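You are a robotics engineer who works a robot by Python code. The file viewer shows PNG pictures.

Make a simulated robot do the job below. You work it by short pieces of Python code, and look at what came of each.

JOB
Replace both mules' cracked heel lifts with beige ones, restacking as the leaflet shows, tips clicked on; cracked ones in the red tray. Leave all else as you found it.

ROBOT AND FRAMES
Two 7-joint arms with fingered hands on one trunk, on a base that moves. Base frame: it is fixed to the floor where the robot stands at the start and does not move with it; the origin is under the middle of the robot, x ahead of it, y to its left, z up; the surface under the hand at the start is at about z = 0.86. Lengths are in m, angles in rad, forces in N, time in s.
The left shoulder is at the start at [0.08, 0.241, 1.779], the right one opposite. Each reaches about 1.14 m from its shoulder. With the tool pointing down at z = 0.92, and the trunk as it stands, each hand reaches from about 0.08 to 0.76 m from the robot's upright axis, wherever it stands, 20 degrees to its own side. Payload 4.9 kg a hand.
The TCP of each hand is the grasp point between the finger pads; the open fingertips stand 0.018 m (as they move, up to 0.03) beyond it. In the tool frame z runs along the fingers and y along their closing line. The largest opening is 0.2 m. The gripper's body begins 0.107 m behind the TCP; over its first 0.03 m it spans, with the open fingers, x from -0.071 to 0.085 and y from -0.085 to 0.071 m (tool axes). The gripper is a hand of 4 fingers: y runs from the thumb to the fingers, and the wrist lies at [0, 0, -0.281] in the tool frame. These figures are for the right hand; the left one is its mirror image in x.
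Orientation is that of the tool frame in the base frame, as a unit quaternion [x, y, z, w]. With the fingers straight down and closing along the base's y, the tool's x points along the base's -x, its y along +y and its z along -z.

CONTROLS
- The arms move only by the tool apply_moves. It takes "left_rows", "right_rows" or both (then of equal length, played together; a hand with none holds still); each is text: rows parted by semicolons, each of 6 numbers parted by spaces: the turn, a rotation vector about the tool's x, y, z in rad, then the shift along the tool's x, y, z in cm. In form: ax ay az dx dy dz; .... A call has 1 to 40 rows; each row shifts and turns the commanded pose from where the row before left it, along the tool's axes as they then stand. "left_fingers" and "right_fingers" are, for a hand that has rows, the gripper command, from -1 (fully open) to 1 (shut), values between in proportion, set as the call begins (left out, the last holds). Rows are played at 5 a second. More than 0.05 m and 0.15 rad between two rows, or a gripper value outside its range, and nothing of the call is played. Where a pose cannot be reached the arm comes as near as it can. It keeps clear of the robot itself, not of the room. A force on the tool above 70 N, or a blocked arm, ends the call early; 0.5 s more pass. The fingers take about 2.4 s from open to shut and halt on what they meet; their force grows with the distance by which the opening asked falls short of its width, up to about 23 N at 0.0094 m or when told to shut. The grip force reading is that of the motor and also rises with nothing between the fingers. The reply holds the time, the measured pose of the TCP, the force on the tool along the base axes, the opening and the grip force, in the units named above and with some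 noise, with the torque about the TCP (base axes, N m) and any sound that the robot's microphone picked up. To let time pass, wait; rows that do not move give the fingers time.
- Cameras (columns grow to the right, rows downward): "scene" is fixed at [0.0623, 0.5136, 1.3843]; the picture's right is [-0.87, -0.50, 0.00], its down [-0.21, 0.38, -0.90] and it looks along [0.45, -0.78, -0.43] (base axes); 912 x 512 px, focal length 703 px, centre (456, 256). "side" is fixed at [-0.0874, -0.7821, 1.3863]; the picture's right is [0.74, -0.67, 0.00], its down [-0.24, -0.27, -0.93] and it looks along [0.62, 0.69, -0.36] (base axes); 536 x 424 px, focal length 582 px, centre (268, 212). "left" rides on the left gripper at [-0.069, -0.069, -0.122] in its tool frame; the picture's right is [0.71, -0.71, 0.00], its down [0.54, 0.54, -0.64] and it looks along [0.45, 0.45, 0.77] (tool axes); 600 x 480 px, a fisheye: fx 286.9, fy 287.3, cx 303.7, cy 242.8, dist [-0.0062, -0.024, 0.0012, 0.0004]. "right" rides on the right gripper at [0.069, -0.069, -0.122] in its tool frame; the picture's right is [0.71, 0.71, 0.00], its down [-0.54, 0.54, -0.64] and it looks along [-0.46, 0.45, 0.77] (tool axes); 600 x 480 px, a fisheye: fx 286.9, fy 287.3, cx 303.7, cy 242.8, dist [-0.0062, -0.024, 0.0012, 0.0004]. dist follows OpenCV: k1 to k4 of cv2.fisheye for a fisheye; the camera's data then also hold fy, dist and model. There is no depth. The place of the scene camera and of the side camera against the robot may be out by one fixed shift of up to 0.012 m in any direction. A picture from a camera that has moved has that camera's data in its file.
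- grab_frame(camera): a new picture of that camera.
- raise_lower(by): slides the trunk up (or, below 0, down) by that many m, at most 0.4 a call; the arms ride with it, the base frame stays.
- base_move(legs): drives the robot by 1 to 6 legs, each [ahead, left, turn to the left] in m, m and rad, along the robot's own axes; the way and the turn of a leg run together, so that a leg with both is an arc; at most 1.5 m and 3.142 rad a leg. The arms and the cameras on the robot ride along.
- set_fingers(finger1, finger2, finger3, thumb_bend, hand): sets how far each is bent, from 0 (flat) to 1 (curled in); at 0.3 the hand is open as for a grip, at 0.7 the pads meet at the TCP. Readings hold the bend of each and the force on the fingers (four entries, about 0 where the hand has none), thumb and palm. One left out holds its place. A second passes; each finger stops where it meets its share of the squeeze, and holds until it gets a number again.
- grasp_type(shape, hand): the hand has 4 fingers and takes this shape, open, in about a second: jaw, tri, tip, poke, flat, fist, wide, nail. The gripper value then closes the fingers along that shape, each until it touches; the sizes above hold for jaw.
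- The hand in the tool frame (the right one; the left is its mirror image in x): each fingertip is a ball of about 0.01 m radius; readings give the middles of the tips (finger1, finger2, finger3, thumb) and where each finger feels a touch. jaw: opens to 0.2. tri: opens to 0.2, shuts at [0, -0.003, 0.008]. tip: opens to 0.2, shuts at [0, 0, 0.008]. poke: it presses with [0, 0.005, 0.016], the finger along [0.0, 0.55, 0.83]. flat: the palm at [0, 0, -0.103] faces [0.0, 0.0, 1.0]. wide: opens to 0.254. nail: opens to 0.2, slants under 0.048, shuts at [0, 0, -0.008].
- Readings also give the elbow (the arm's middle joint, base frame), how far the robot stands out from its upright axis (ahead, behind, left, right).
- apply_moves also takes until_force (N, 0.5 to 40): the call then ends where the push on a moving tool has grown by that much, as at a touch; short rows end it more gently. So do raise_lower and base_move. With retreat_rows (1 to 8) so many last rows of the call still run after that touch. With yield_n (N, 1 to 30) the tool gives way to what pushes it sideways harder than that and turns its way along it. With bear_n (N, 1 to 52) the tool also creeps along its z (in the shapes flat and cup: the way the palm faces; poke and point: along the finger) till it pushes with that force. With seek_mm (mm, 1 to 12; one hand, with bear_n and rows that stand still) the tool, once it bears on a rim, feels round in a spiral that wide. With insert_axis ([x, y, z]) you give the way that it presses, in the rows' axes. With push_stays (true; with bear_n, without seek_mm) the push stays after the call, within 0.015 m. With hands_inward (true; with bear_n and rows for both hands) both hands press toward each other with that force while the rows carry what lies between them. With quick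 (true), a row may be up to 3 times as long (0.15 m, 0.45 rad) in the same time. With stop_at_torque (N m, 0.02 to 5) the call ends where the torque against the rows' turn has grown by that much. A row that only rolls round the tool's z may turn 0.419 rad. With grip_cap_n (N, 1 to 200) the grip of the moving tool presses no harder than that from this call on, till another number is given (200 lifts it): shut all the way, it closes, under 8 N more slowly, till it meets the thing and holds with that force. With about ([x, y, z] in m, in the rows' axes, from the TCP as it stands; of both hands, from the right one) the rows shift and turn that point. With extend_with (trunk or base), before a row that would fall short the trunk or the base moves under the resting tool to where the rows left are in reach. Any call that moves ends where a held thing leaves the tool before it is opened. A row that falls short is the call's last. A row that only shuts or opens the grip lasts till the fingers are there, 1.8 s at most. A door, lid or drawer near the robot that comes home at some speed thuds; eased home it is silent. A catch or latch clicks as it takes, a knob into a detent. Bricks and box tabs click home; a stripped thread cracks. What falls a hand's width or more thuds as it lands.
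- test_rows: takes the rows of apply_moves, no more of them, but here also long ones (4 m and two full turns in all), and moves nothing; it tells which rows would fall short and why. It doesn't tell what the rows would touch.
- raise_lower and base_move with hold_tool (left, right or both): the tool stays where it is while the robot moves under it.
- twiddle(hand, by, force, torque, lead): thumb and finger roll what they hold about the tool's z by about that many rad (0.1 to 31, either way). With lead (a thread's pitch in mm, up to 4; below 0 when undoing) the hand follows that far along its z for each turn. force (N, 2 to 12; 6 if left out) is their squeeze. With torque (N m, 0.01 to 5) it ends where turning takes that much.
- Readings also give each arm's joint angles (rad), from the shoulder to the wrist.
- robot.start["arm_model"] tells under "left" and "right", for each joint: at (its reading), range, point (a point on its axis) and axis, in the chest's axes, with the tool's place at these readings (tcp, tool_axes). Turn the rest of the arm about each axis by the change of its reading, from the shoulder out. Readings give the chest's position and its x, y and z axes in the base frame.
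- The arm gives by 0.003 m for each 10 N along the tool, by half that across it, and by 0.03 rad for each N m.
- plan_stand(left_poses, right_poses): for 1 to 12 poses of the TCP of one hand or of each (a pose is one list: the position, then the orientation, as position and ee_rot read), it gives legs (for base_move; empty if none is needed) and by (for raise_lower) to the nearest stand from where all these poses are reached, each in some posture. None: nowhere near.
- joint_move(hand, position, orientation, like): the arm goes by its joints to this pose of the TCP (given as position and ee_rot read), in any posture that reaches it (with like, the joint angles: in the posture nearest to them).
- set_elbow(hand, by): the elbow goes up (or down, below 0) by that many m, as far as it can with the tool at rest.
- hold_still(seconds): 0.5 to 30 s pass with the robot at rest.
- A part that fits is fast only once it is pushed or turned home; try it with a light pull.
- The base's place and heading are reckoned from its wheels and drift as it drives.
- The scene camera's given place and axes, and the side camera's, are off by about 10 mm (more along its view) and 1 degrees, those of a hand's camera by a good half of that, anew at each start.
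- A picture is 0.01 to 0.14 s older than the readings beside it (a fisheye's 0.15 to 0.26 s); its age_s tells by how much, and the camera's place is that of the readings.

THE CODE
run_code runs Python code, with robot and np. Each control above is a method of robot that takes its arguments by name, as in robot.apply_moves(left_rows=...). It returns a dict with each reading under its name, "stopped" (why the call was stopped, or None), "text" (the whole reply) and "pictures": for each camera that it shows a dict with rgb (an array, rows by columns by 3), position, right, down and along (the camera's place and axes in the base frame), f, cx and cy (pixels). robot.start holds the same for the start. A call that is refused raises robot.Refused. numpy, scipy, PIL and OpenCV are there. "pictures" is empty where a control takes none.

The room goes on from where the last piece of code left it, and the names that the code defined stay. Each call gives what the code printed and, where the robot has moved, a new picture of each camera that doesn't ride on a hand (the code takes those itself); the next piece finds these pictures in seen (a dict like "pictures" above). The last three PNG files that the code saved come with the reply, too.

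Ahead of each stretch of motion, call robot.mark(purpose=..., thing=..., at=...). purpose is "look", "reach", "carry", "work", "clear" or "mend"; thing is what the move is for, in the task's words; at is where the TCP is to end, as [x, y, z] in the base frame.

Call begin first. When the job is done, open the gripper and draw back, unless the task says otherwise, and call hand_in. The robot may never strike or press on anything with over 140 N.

Request:
begin()

```text
The code runs in /workdir/runs/start0.
clock: 0.0
left_position: [0.5872, 0.0191, 1.2047]
left_ee_rot: [-0.001, 1.0, 0.001, 0.0]
left_wrist_force: [0.1, 0.9, 0.1]
left_ft_torque: [0.0, 0.01, 0.01]
left_grip_width: 0.1998
left_grasp_force: 0.1
left_shape: jaw
left_bend: [0.3, 0.3, 0.3, 0.3]
left_finger forces: [0.1, 0.0, 0.0, 0.1, 0.0, 0.0]
left_fingertips: [[-0.1106, -0.0002, 0.0079], [-0.0004, 0.1101, 0.0073], [0.1092, -0.0008, 0.0082], [-0.0005, -0.1107, 0.008]]
left_joint angles: [-0.342, 0.262, -0.087, 1.73, 0.024, -1.99, 2.005]
left_elbow: [0.2262, 0.1874, 1.3587]
right_position: [0.4883, -0.4824, 1.1252]
right_ee_rot: [0.0, 1.0, 0.001, 0.0]
right_wrist_force: [0.3, 0.8, 0.3]
right_ft_torque: [0.0, 0.02, -0.02]
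right_grip_width: 0.1999
right_grasp_force: 0.1
right_shape: jaw
right_bend: [0.3, 0.3, 0.3, 0.3]
right_finger forces: [0.1, 0.0, 0.0, 0.0, 0.1, 0.0]
right_fingertips: [[0.109, -0.0003, 0.0079], [-0.0004, 0.1087, 0.0086], [-0.1083, -0.0005, 0.0084], [0.0007, -0.1101, 0.0077]]
right_joint angles: [0.454, 0.047, 0.084, 1.806, -0.003, -1.85, -2.11]
right_elbow: [0.1347, -0.2709, 1.3364]
trunk travel left (down, up): [-0.796, 0.044]
robot x, y, heading: [0.0015, -0.0031, -0.002]
stands out: [0.708, 0.3, 0.339, 0.603]
chest position: [0.0048, -0.0025, 1.7776]
chest axes: [[1.0, 0.0, -0.0032], [0.0, 1.0, 0.0013], [0.0032, -0.0013, 1.0]]
at 0 s; pictures: scene, side
```

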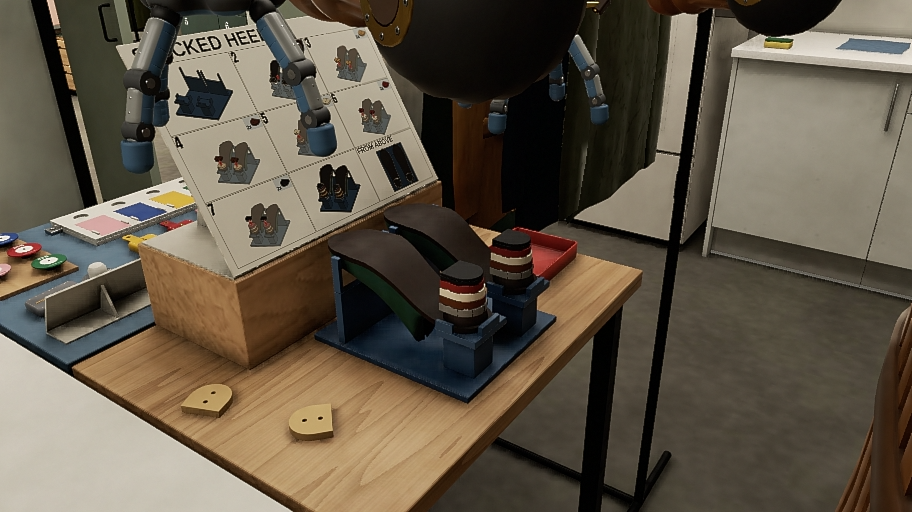

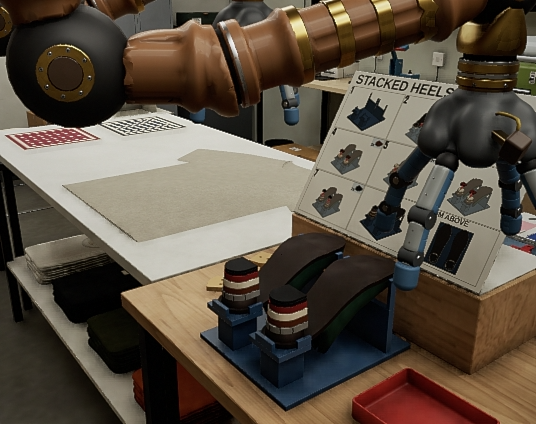

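```python
from PIL import Image
import cv2, json
print(robot.start.keys())
for k,v in robot.start['pictures'].items():
    print(k,{a:(b if a!='rgb' else b.shape) for a,b in v.items()})
L=robot.grab_frame(camera='left'); R=robot.grab_frame(camera='right')
print(L.keys())
def pic(r,c):
    return r['pictures'][c] if 'pictures' in r else r
l=pic(L,'left'); r=pic(R,'right')
print({a:(b if a!='rgb' else b.shape) for a,b in l.items()})
print({a:(b if a!='rgb' else b.shape) for a,b in r.items()})
def save(rgb,name,box=None,s=1):
    im=Image.fromarray(np.asarray(rgb).astype(np.uint8))
    if box: im=im.crop(box)
    if s!=1: im=im.resize((int(im.width*s),int(im.height*s)),Image.LANCZOS)
    im.save(name)
save(l['rgb'],'l0.png',None,2); save(r['rgb'],'r0.png',None,2)
save(robot.start['pictures']['scene']['rgb'],'s0.png',(100,10,460,290),4)
print(robot.start['arm_model'])
```

```text
dict_keys(['stopped', 'text', 'clock', 'left_position', 'left_ee_rot', 'left_wrist_force', 'left_ft_torque', 'left_grip_width', 'left_grasp_force', 'left_shape', 'left_bend', 'left_finger forces', 'left_fingertips', 'left_joint angles', 'left_elbow', 'right_position', 'right_ee_rot', 'right_wrist_force', 'right_ft_torque', 'right_grip_width', 'right_grasp_force', 'right_shape', 'right_bend', 'right_finger forces', 'right_fingertips', 'right_joint angles', 'right_elbow', 'trunk travel left (down, up)', 'robot x, y, heading', 'stands out', 'chest position', 'chest axes', 'pictures', 'arm_model'])
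scene {'position': array([0.0623, 0.5136, 1.3843]), 'right': array([-0.8686, -0.4955,  0.    ]), 'down': array([-0.2147,  0.3764, -0.9012]), 'along': array([ 0.4466, -0.7828, -0.4334]), 'f': 703.4, 'cx': 456.0, 'cy': 256.0, 'age_s': 0.019, 'rgb': (512, 912, 3)}
right {'position': array([ 0.4196, -0.5509,  1.2466]), 'right': array([-0.7071,  0.7071,  0.0017]), 'down': array([0.5422, 0.5407, 0.6432]), 'along': array([ 0.4538,  0.4558, -0.7658]), 'f': 286.9, 'cx': 303.7, 'cy': 242.8, 'fy': 287.3, 'dist': array([-0.0062, -0.024 ,  0.0012,  0.0004]), 'model': 'fisheye', 'age_s': 0.169, 'rgb': (480, 600, 3)}
left {'position': array([ 0.6561, -0.049 ,  1.3268]), 'right': array([-7.076e-01, -7.066e-01,  1.000e-04]), 'down': array([-0.5411,  0.542 ,  0.643 ]), 'along': array([-0.4544,  0.455 , -0.7659]), 'f': 286.9, 'cx': 303.7, 'cy': 242.8, 'fy': 287.3, 'dist': array([-0.0062, -0.024 ,  0.0012,  0.0004]), 'model': 'fisheye', 'age_s': 0.198, 'rgb': (480, 600, 3)}
side {'position': array([-0.0874, -0.7821,  1.3863]), 'right': array([ 0.7445, -0.6676,  0.    ]), 'down': array([-0.2393, -0.2669, -0.9335]), 'along': array([ 0.6233,  0.695 , -0.3585]), 'f': 582.5, 'cx': 268.0, 'cy': 212.0, 'age_s': 0.019, 'rgb': (424, 536, 3)}
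dict_keys(['stopped', 'text', 'taken', 'pictures'])
{'position': array([ 0.6561, -0.049 ,  1.3268]), 'right': array([-7.076e-01, -7.066e-01,  1.000e-04]), 'down': array([-0.5411,  0.542 ,  0.643 ]), 'along': array([-0.4544,  0.455 , -0.7659]), 'f': 286.9, 'cx': 303.7, 'cy': 242.8, 'fy': 287.3, 'dist': array([-0.0062, -0.024 ,  0.0012,  0.0004]), 'model': 'fisheye', 'age_s': 0.198, 'rgb': (480, 600, 3)}
{'position': array([ 0.4196, -0.5509,  1.2466]), 'right': array([-0.7071,  0.7071,  0.0017]), 'down': array([0.5422, 0.5407, 0.6432]), 'along': array([ 0.4538,  0.4558, -0.7658]), 'f': 286.9, 'cx': 303.7, 'cy': 242.8, 'fy': 287.3, 'dist': array([-0.0062, -0.024 ,  0.0012,  0.0004]), 'model': 'fisheye', 'age_s': 0.169, 'rgb': (480, 600, 3)}
{'left': {'at': [-0.34139, 0.2625, -0.08674, 1.73014, 0.02391, -1.98968, 2.00573], 'range': [[-1.8675, 1.8675], [-1.15192, 2.16421], [-2.56563, 2.56563], [0.03491, 2.56563], [-2.86234, 2.86234], [-2.00713, 2.00713], [-3.00197, 3.00197]], 'point': [[0.074, 0.2433, 0.1104], [0.0744, 0.2432, 0.0001], [0.1076, 0.2314, -0.1294], [0.2214, 0.1871, -0.4206], [0.3464, 0.13, -0.4039], [0.5784, 0.0221, -0.2884], [0.5788, 0.022, -0.3584]], 'axis': [[-0.0032, 0.0013, 1.0], [-0.3348, -0.9423, 0.0001], [-0.2476, 0.0881, 0.9648], [-0.4124, -0.9107, -0.0227], [-0.8263, 0.3844, -0.4116], [-0.4215, -0.9068, -0.0008], [-0.0053, 0.0016, 1.0]], 'slides': [False, False, False, False, False, False, False], 'tcp': [0.5799, 0.0217, -0.5691], 'tool_axes': [[-1.0, 0.0, -0.0053], [0.0, 1.0, -0.0016], [0.0053, -0.0016, -1.0]]}, 'right': {'at': [0.45431, 0.04677, 0.08447, 1.80554, -0.00332, -1.85022, -2.11045], 'range': [[-1.8675, 1.8675], [-1.15192, 2.16421], [-2.56563, 2.56563], [0.03491, 2.56563], [-2.86234, 2.86234], [-2.00713, 2.00713], [-3.00197, 3.00197]], 'point':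 [[0.074, -0.2386, 0.111], [0.0744, -0.2387, 0.0007], [0.0804, -0.2416, -0.1333], [0.1301, -0.2697, -0.4439], [0.2489, -0.3406, -0.4465], [0.48, -0.4791, -0.3676], [0.4803, -0.4793, -0.4376]], 'axis': [[0.0032, -0.0013, -1.0], [-0.4388, -0.8986, -0.0003], [0.0452, -0.0218, -0.9987], [-0.513, -0.8584, -0.0045], [0.8232, -0.4934, 0.2809], [-0.5138, -0.8579, -0.0014], [0.0052, -0.0016, -1.0]], 'slides': [False, False, False, False, False, False, False], 'tcp': [0.4814, -0.4796, -0.6484], 'tool_axes': [[-1.0, -0.0001, -0.0052], [0.0, 1.0, -0.0016], [0.0052, -0.0016, -1.0]]}}
at 0 s; pictures: l0.png, r0.png, s0.png
```

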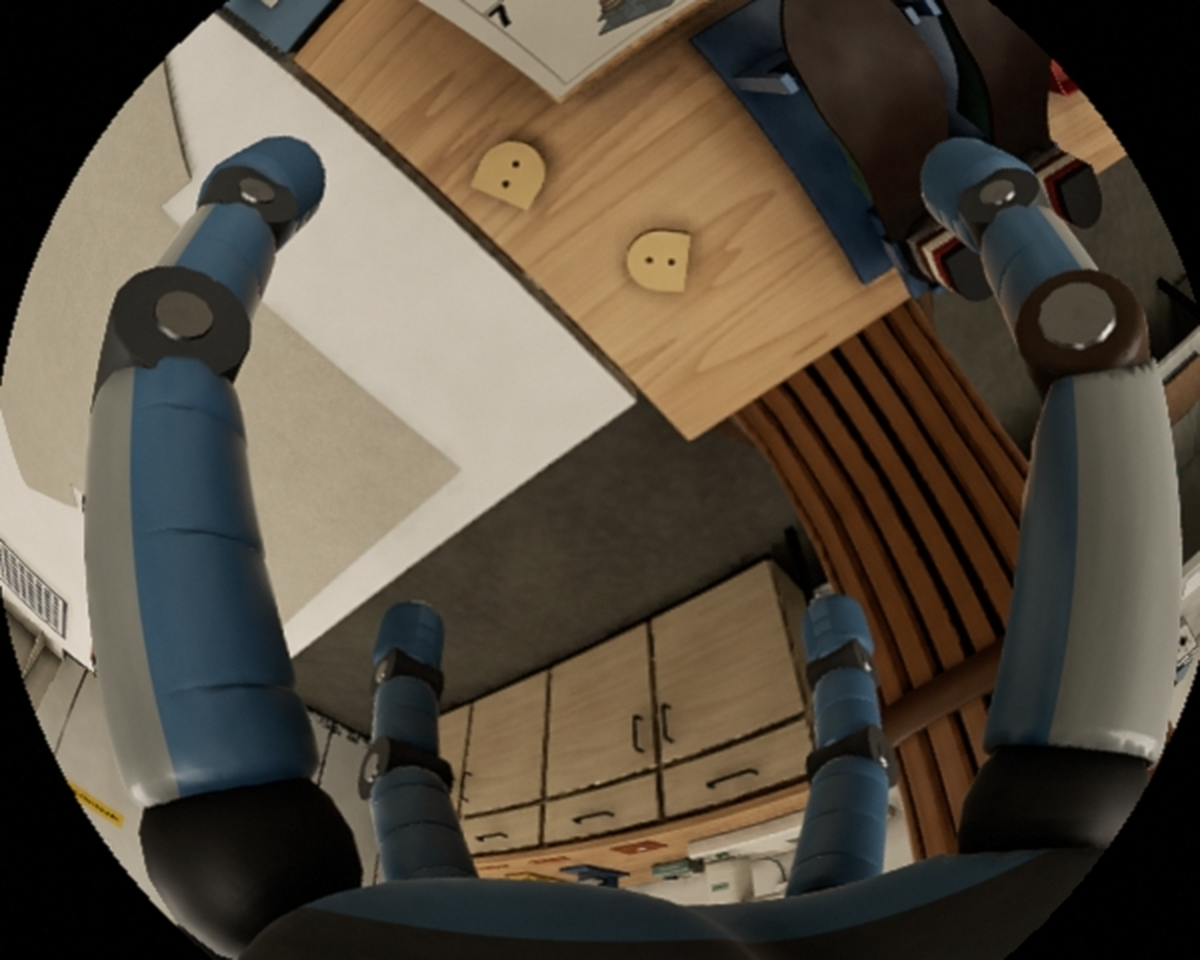

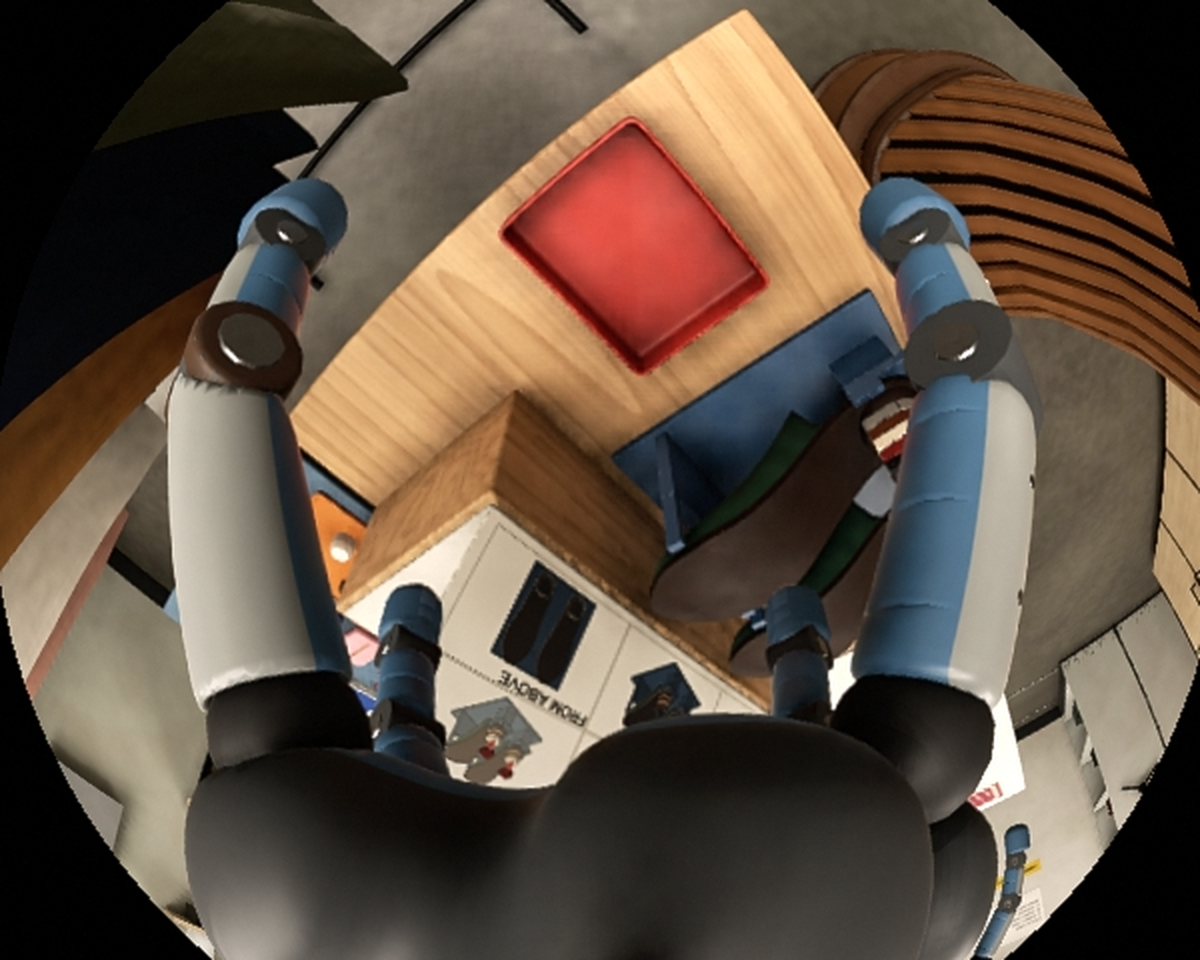

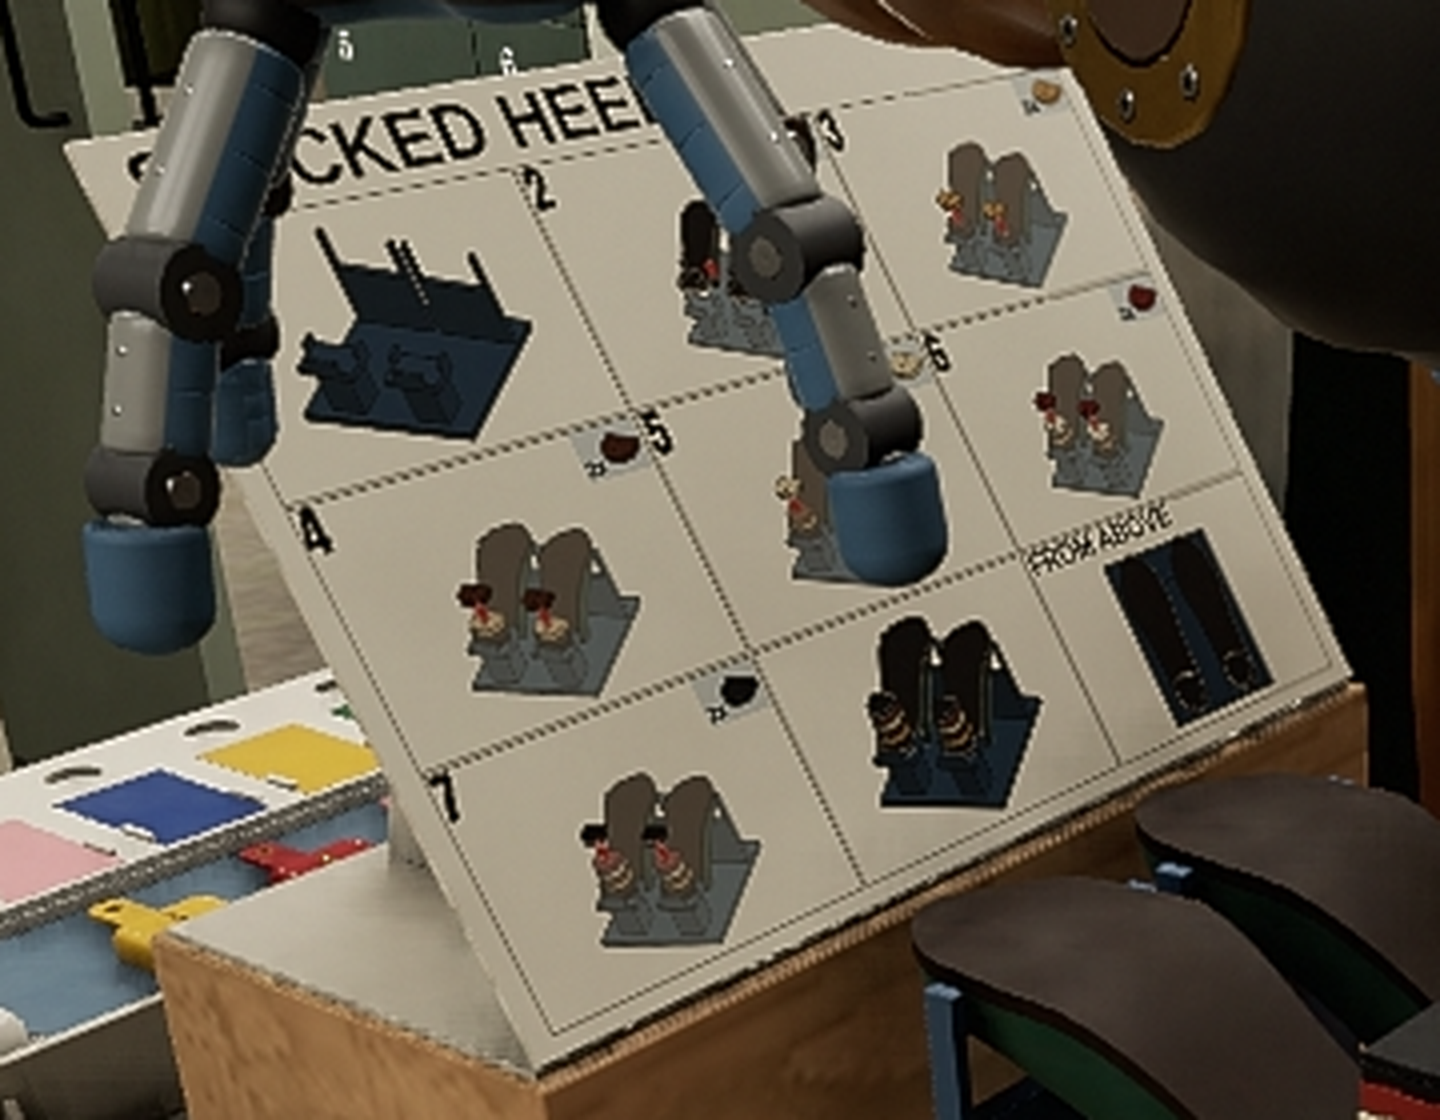

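```python
def avg(cam,n=6):
    fr=[robot.grab_frame(camera=cam)['pictures'][cam] for i in range(n)]
    p=dict(fr[-1]); p['rgb']=np.mean([f['rgb'].astype(float) for f in fr],0)
    return p
S0=avg('scene',8); D0=avg('side',8); L0=avg('left',6); R0=avg('right',6)
def gam(a,g=0.7): return 255*(np.clip(a,0,255)/255.)**g
save(gam(S0['rgb']),'s0.png',(410,210,570,390),7)
save(gam(D0['rgb']),'d0.png',(195,235,335,395),7)
save(gam(D0['rgb']),'d1.png',(290,60,520,300),5)
```

```text
at 0 s; pictures: s0.png, d0.png, d1.png
```

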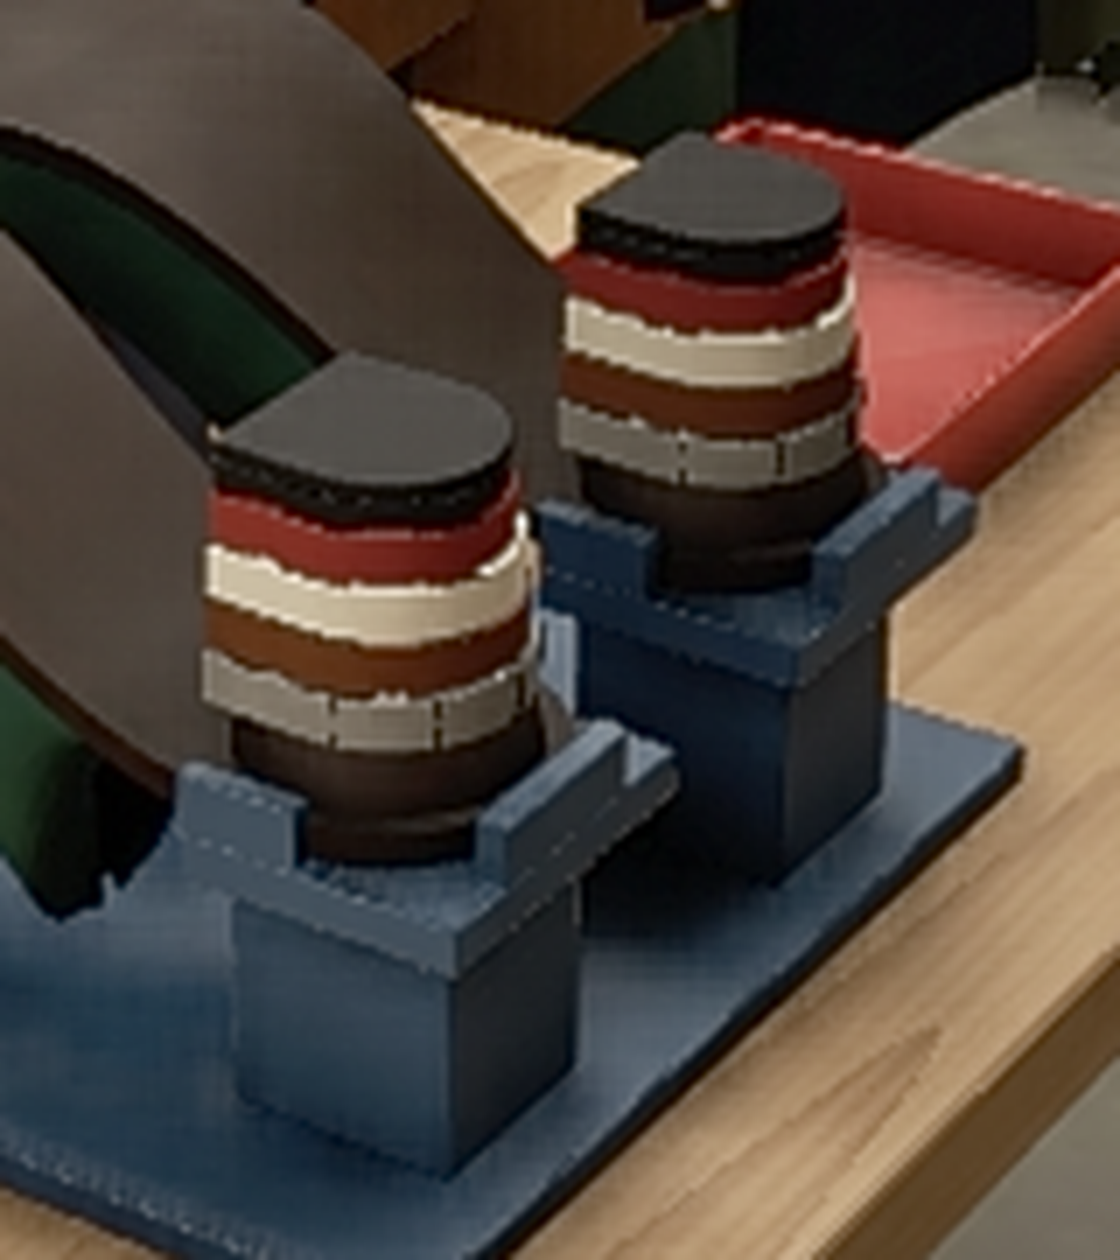

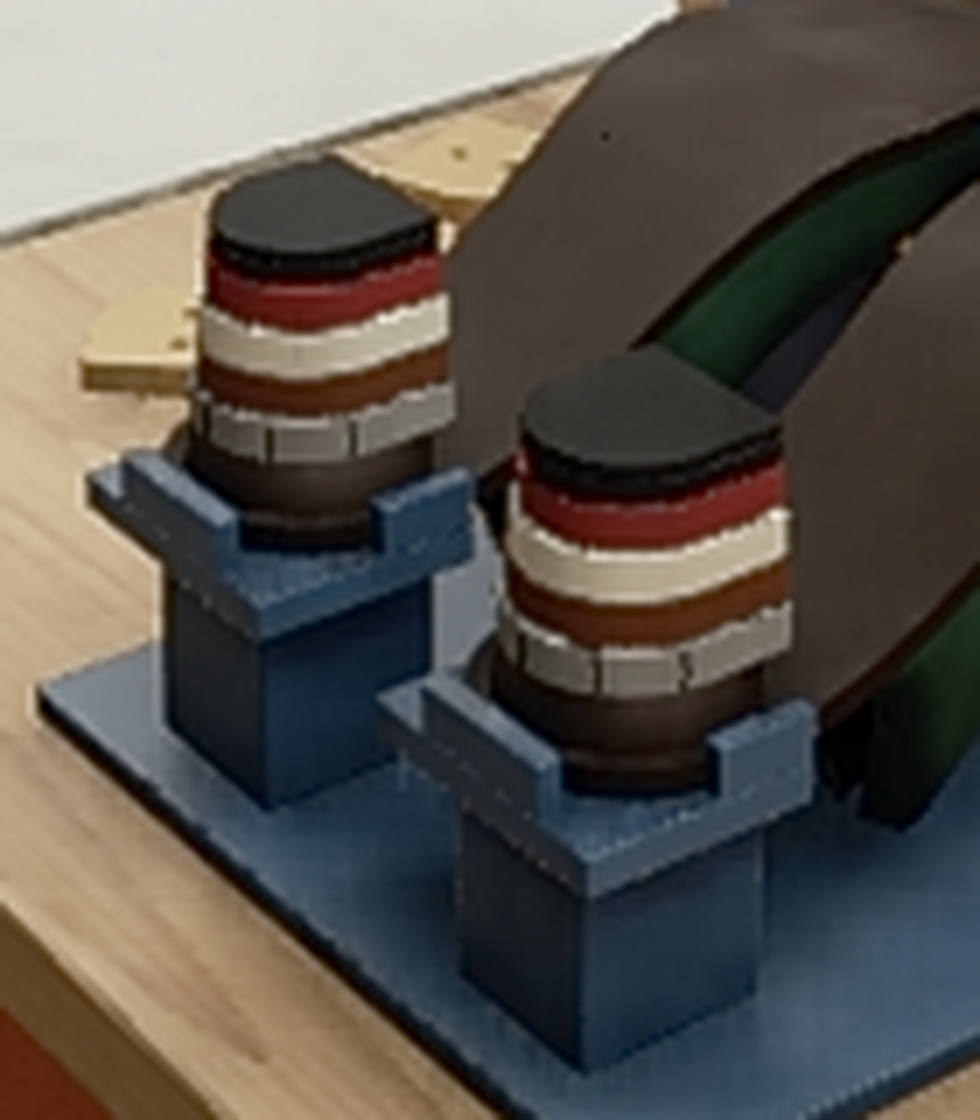

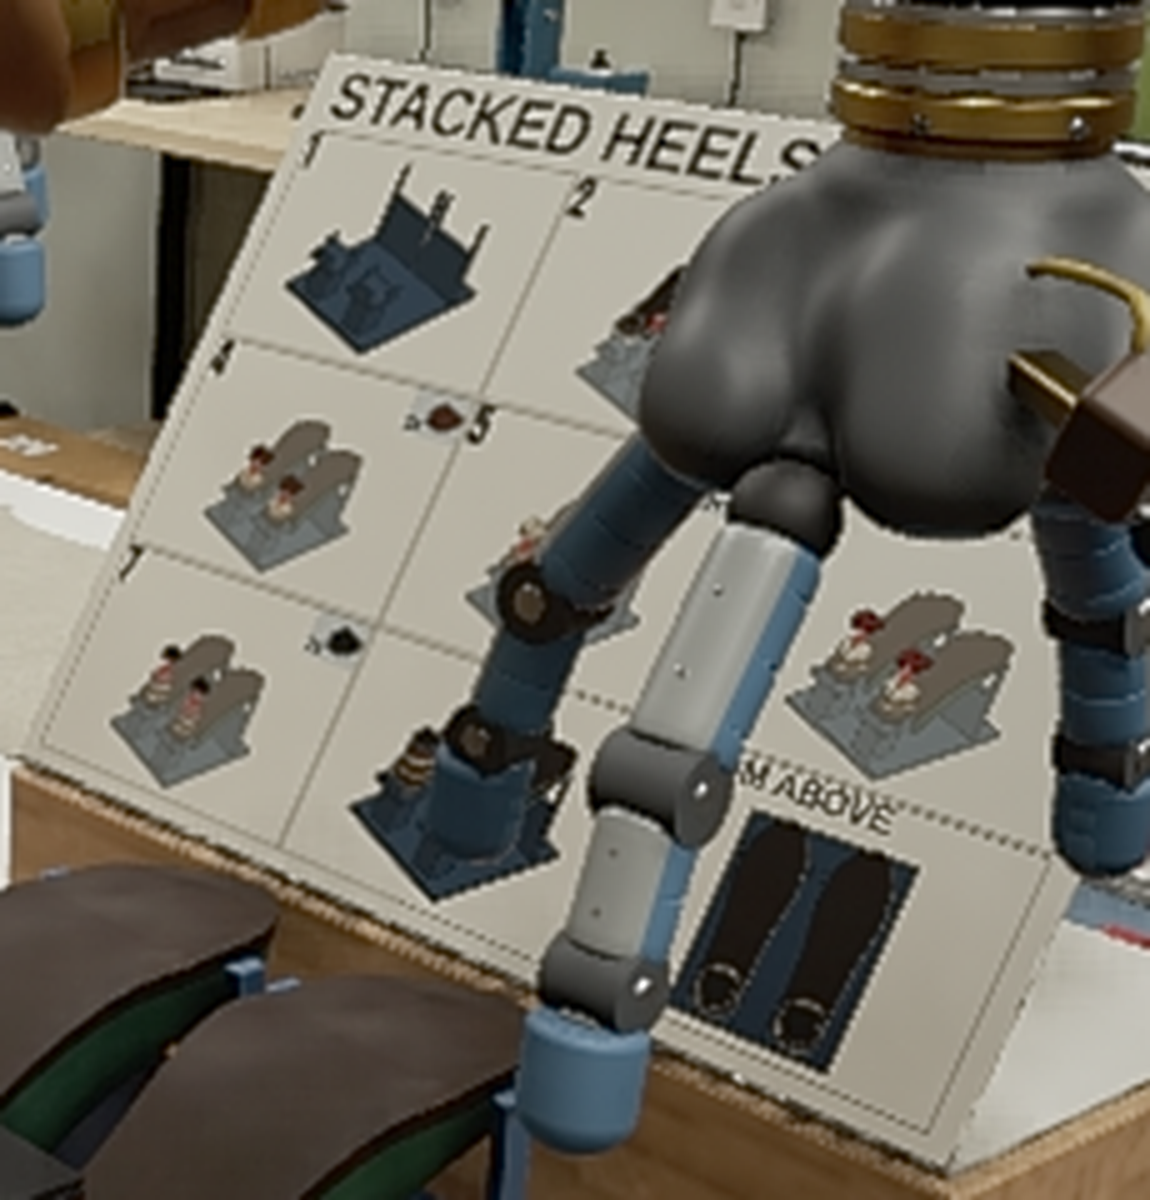

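```python
save(gam(L0['rgb']),'l0.png',(220,50,370,170),8)
save(gam(L0['rgb']),'l1.png',(330,0,570,180),6)
save(gam(S0['rgb']),'s0.png',(160,360,360,460),7)
```

```text
at 0 s; pictures: l0.png, l1.png, s0.png
```

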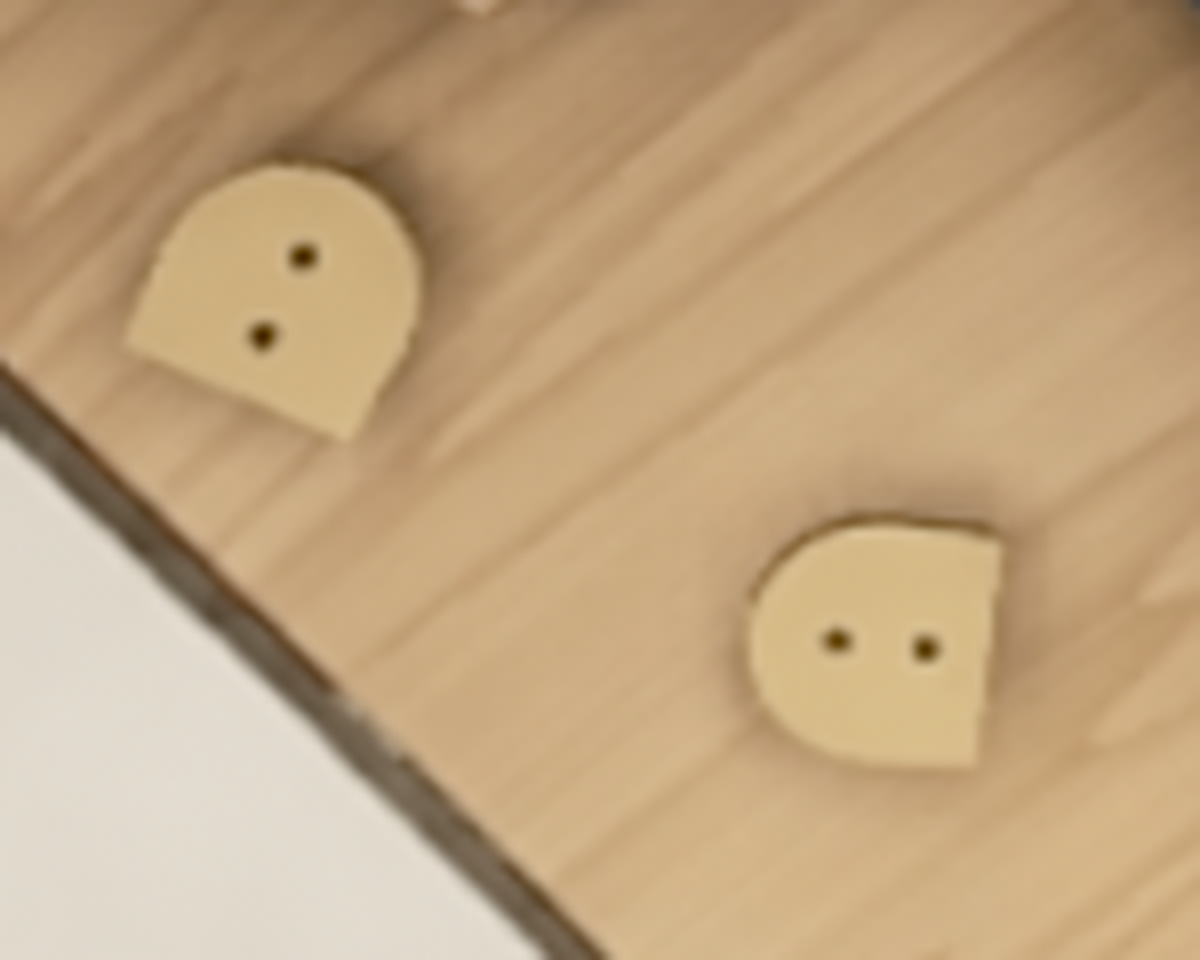

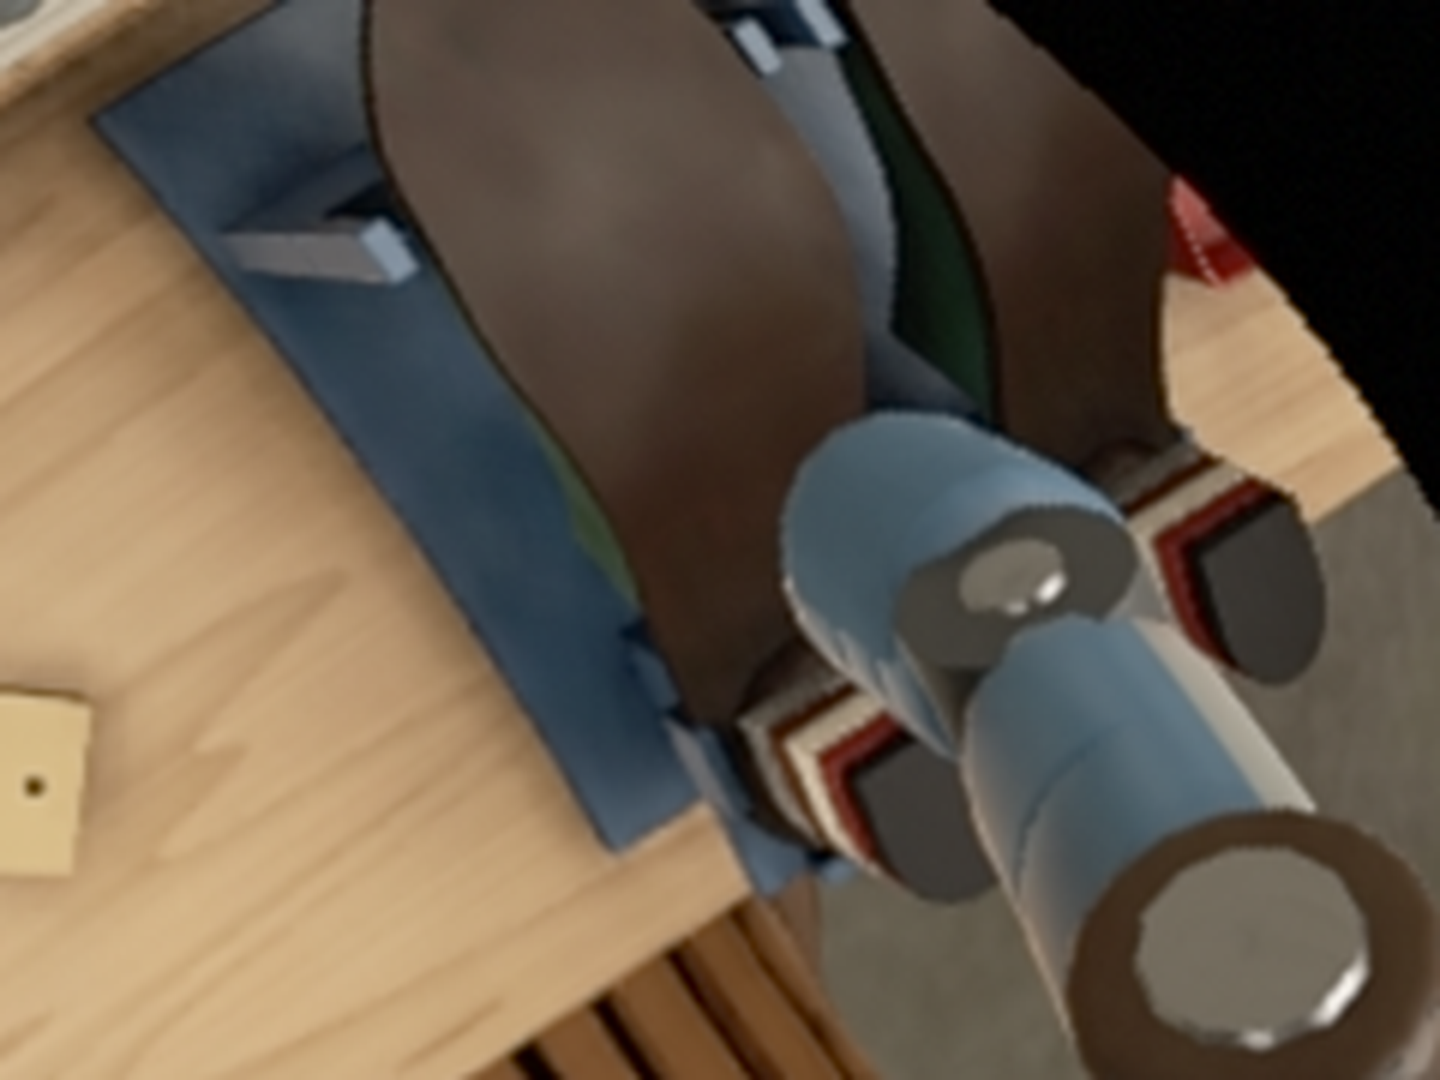

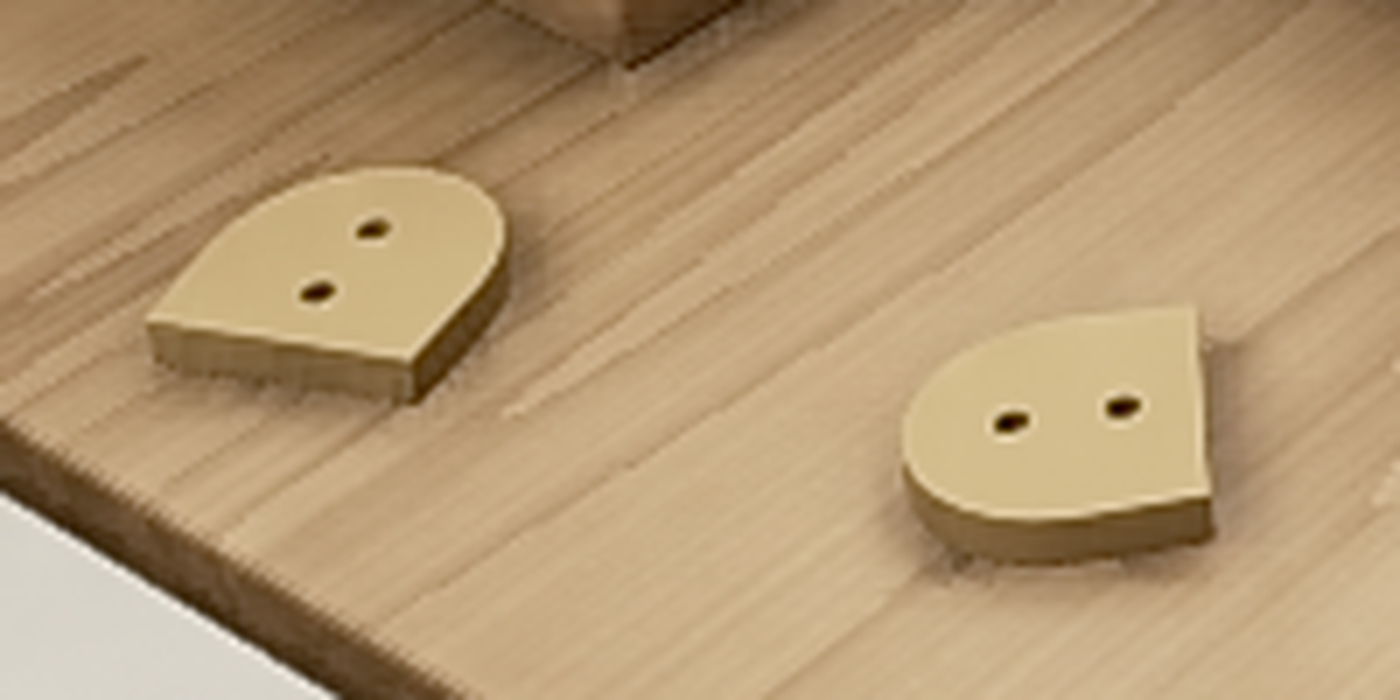

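```python
from scipy.spatial.transform import Rotation as Rot
from scipy.optimize import least_squares
np.set_printoptions(precision=4,suppress=True,linewidth=160)
def Rc(c): return np.array([c['right'],c['down'],c['along']]).T
def camray(c,uv):
    u,v=uv
    if c.get('model')=='fisheye':
        x=(u-c['cx'])/c['f']; y=(v-c['cy'])/c['fy']; td=np.hypot(x,y); k=c['dist']; t=td
        for i in range(20):
            t=t-(t*(1+k[0]*t**2+k[1]*t**4+k[2]*t**6+k[3]*t**8)-td)/(1+3*k[0]*t**2+5*k[1]*t**4+7*k[2]*t**6+9*k[3]*t**8)
        d=np.array([np.sin(t)*x/td,np.sin(t)*y/td,np.cos(t)])
    else:
        d=np.array([(u-c['cx'])/c['f'],(v-c['cy'])/c['f'],1.]); d/=np.linalg.norm(d)
    return d
def ray(c,uv):
    d=Rc(c)@camray(c,uv); return np.array(c['position']),d/np.linalg.norm(d)
def proj(c,P):
    P=np.asarray(P,float); q=(P-c['position'])@Rc(c)
    if c.get('model')=='fisheye':
        r=np.hypot(q[...,0],q[...,1]); t=np.arctan2(r,q[...,2]); k=c['dist']
        td=t*(1+k[0]*t**2+k[1]*t**4+k[2]*t**6+k[3]*t**8)
        return np.stack([c['cx']+c['f']*td*q[...,0]/r,c['cy']+c['fy']*td*q[...,1]/r],-1)
    return np.stack([c['cx']+c['f']*q[...,0]/q[...,2],c['cy']+c['f']*q[...,1]/q[...,2]],-1)
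def onz(c,uv,z):
    o,d=ray(c,uv); return o+d*(z-o[2])/d[2]
def tri(obs):
    A=np.zeros((3,3)); b=np.zeros(3); rs=[ray(c,uv) for c,uv in obs]
    for o,d in rs:
        M=np.eye(3)-np.outer(d,d); A+=M; b+=M@o
    P=np.linalg.solve(A,b)
    return P,[round(1000*np.linalg.norm(np.cross(P-o,d)),1) for o,d in rs]
def cr(x0,y0,s): return lambda X,Y:(x0+X/s,y0+Y/s)
a=cr(220,50,8); b=cr(160,360,7)
pts={'B1h_round':((303,256),(372,229)),'B1h_flat':((262,336),(317,292)),'B1c1':((124,345),(146,320)),'B1c2':((349,443),(412,360)),
'B2h_round':((837,640),(1011,422)),'B2h_flat':((926,648),(1122,406)),'B2c1':((1004,545),(1196,305)),'B2c2':((975,768),(1210,494))}
for k,(p,q) in pts.items():
    print(k,*tri([(L0,a(*p)),(S0,b(*q))]),onz(L0,a(*p),0.868),onz(S0,b(*q),0.868))
s=cr(410,210,7); d=cr(195,235,7); l1=cr(330,0,6)
print('tipL corner +y',*tri([(S0,s(213,440)),(D0,d(325,155)),(L0,l1(850,785))]))
print('tipL corner -y',*tri([(S0,s(345,352)),(D0,d(437,212))]))
print('tipR corner +y',*tri([(S0,s(578,208)),(D0,d(650,343)),(L0,l1(1197,555))]))
print('tipR corner -y',*tri([(S0,s(685,132)),(D0,d(781,418)),(L0,l1(1285,493))]))
print('base corner near +y',*tri([(S0,(467,399)),(D0,d(40,690)),(L0,l1(615,852))]))
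print('base corner near -y',*tri([(S0,s(1024,745)),(D0,(286,405)),(R0,(435,145))]))
print('base corner far +y',*tri([(S0,(315,333)),(L0,l1(92,122))]))
print('base corner far -y',*tri([(D0,(410,343)),(R0,(306,227))]))
for uv in [(316,59),(251,117),(320,187),(384,141)]: print('tray',onz(R0,uv,0.88))
for uv in [(372,5),(345,219)]: print('table', onz(R0,(372,5),0.86),onz(L0,(345,219),0.86),onz(L0,(148,30),0.86))
print('box',onz(R0,(258,196),0.86),onz(S0,(249,368),0.86))
print('leaflet lower corner',*tri([(S0,(235,277)),(L0,(280,49)),(D0,(293,211))]))
print('leaflet lower corner r',*tri([(S0,(437,179)),(R0,(246,253)),(D0,(479,294))]))
print('leaflet top l',*tri([(S0,(116,46)),(D0,(356,71))]))
```

```text
B1h_round [0.6659 0.0481 0.8605] [np.float64(3.4), np.float64(3.4)] [0.6634 0.044  0.868 ] [0.6602 0.0567 0.868 ]
B1h_flat [0.6604 0.0659 0.8608] [np.float64(3.1), np.float64(3.1)] [0.6583 0.0618 0.868 ] [0.6549 0.0738 0.868 ]
B1c1 [0.6805 0.0857 0.8603] [np.float64(2.7), np.float64(2.7)] [0.6783 0.0814 0.868 ] [0.6739 0.0934 0.868 ]
B1c2 [0.6319 0.0712 0.8612] [np.float64(3.2), np.float64(3.2)] [0.6301 0.0671 0.868 ] [0.6271 0.0789 0.868 ]
B2h_round [0.5319 0.0333 0.8628] [np.float64(5.0), np.float64(5.0)] [0.5299 0.0288 0.868 ] [0.5303 0.042  0.868 ]
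B2h_flat [0.5182 0.0211 0.8633] [np.float64(5.3), np.float64(5.3)] [0.516  0.0167 0.868 ] [0.5172 0.0299 0.868 ]
B2c1 [ 0.5244 -0.006   0.8637] [np.float64(5.4), np.float64(5.4)] [ 0.5218 -0.0103  0.868 ] [0.5235 0.0029 0.868 ]
B2c2 [0.4911 0.0318 0.864 ] [np.float64(5.4), np.float64(5.4)] [0.4888 0.0273 0.868 ] [0.4908 0.0401 0.868 ]
tipL corner +y [ 0.4437 -0.137   0.9962] [np.float64(10.2), np.float64(9.1), np.float64(7.3)]
tipL corner -y [ 0.4438 -0.1713  0.9945] [np.float64(7.4), np.float64(7.4)]
tipR corner +y [ 0.4347 -0.2544  0.9978] [np.float64(8.5), np.float64(9.9), np.float64(8.4)]
tipR corner -y [ 0.4324 -0.2939  0.9982] [np.float64(7.8), np.float64(10.1), np.float64(7.5)]
base corner near +y [ 0.3853 -0.0976  0.859 ] [np.float64(9.1), np.float64(6.7), np.float64(6.4)]
base corner near -y [ 0.3691 -0.3182  0.861 ] [np.float64(5.5), np.float64(8.1), np.float64(4.5)]
base corner far +y [ 0.6452 -0.1196  0.863 ] [np.float64(4.4), np.float64(4.4)]
base corner far -y [ 0.63   -0.3323  0.8432] [np.float64(1.2), np.float64(1.2)]
tray [ 0.4228 -0.5259  0.88  ]
tray [ 0.5349 -0.5312  0.88  ]
tray [ 0.5454 -0.3907  0.88  ]
tray [ 0.4319 -0.3831  0.88  ]
table [ 0.315 -0.534  0.86 ] [0.3645 0.1258 0.86  ] [0.8825 0.0864 0.86  ]
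table [ 0.315 -0.534  0.86 ] [0.3645 0.1258 0.86  ] [0.8825 0.0864 0.86  ]
box [ 0.6316 -0.4395  0.86  ] [ 0.6694 -0.0108  0.86  ]
leaflet lower corner [ 0.6709 -0.0201  0.982 ] [np.float64(8.7), np.float64(6.0), np.float64(8.5)]
leaflet lower corner r [ 0.636  -0.4349  0.9848] [np.float64(8.6), np.float64(1.0), np.float64(9.5)]
leaflet top l [ 0.8258 -0.0253  1.2416] [np.float64(7.7), np.float64(7.7)]
at 0 s; pictures: none, as the robot has not moved
```

```python
from PIL import ImageDraw
def grid(rgb,name,box,s,step=10,g=0.7,marks=None):
    im=Image.fromarray(gam(rgb,g).astype(np.uint8)).crop(box); im=im.resize((int(im.width*s),int(im.height*s)),Image.BICUBIC)
    dr=ImageDraw.Draw(im)
    for x in range((box[0]//step+1)*step,box[2],step):
        X=(x-box[0])*s; dr.line([(X,0),(X,8)],fill=(255,255,0)); dr.text((X+2,8),str(x),fill=(255,255,0))
    for y in range((box[1]//step+1)*step,box[3],step):
        Y=(y-box[1])*s; dr.line([(0,Y),(8,Y)],fill=(255,255,0)); dr.text((10,Y-5),str(y),fill=(255,255,0))
    if marks is not None:
        for (u,v) in np.asarray(marks).reshape(-1,2):
            X=(u-box[0])*s;Y=(v-box[1])*s; dr.ellipse([X-1.5,Y-1.5,X+1.5,Y+1.5],fill=(0,255,0))
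    im.save(name)
grid(S0['rgb'],'s0.png',(300,170,660,420),4,20)
grid(D0['rgb'],'d0.png',(110,200,536,424),3.5,20)
grid(R0['rgb'],'r0.png',(220,0,480,340),4,20,g=0.9)
```

```text
at 0 s; pictures: s0.png, d0.png, r0.png
```

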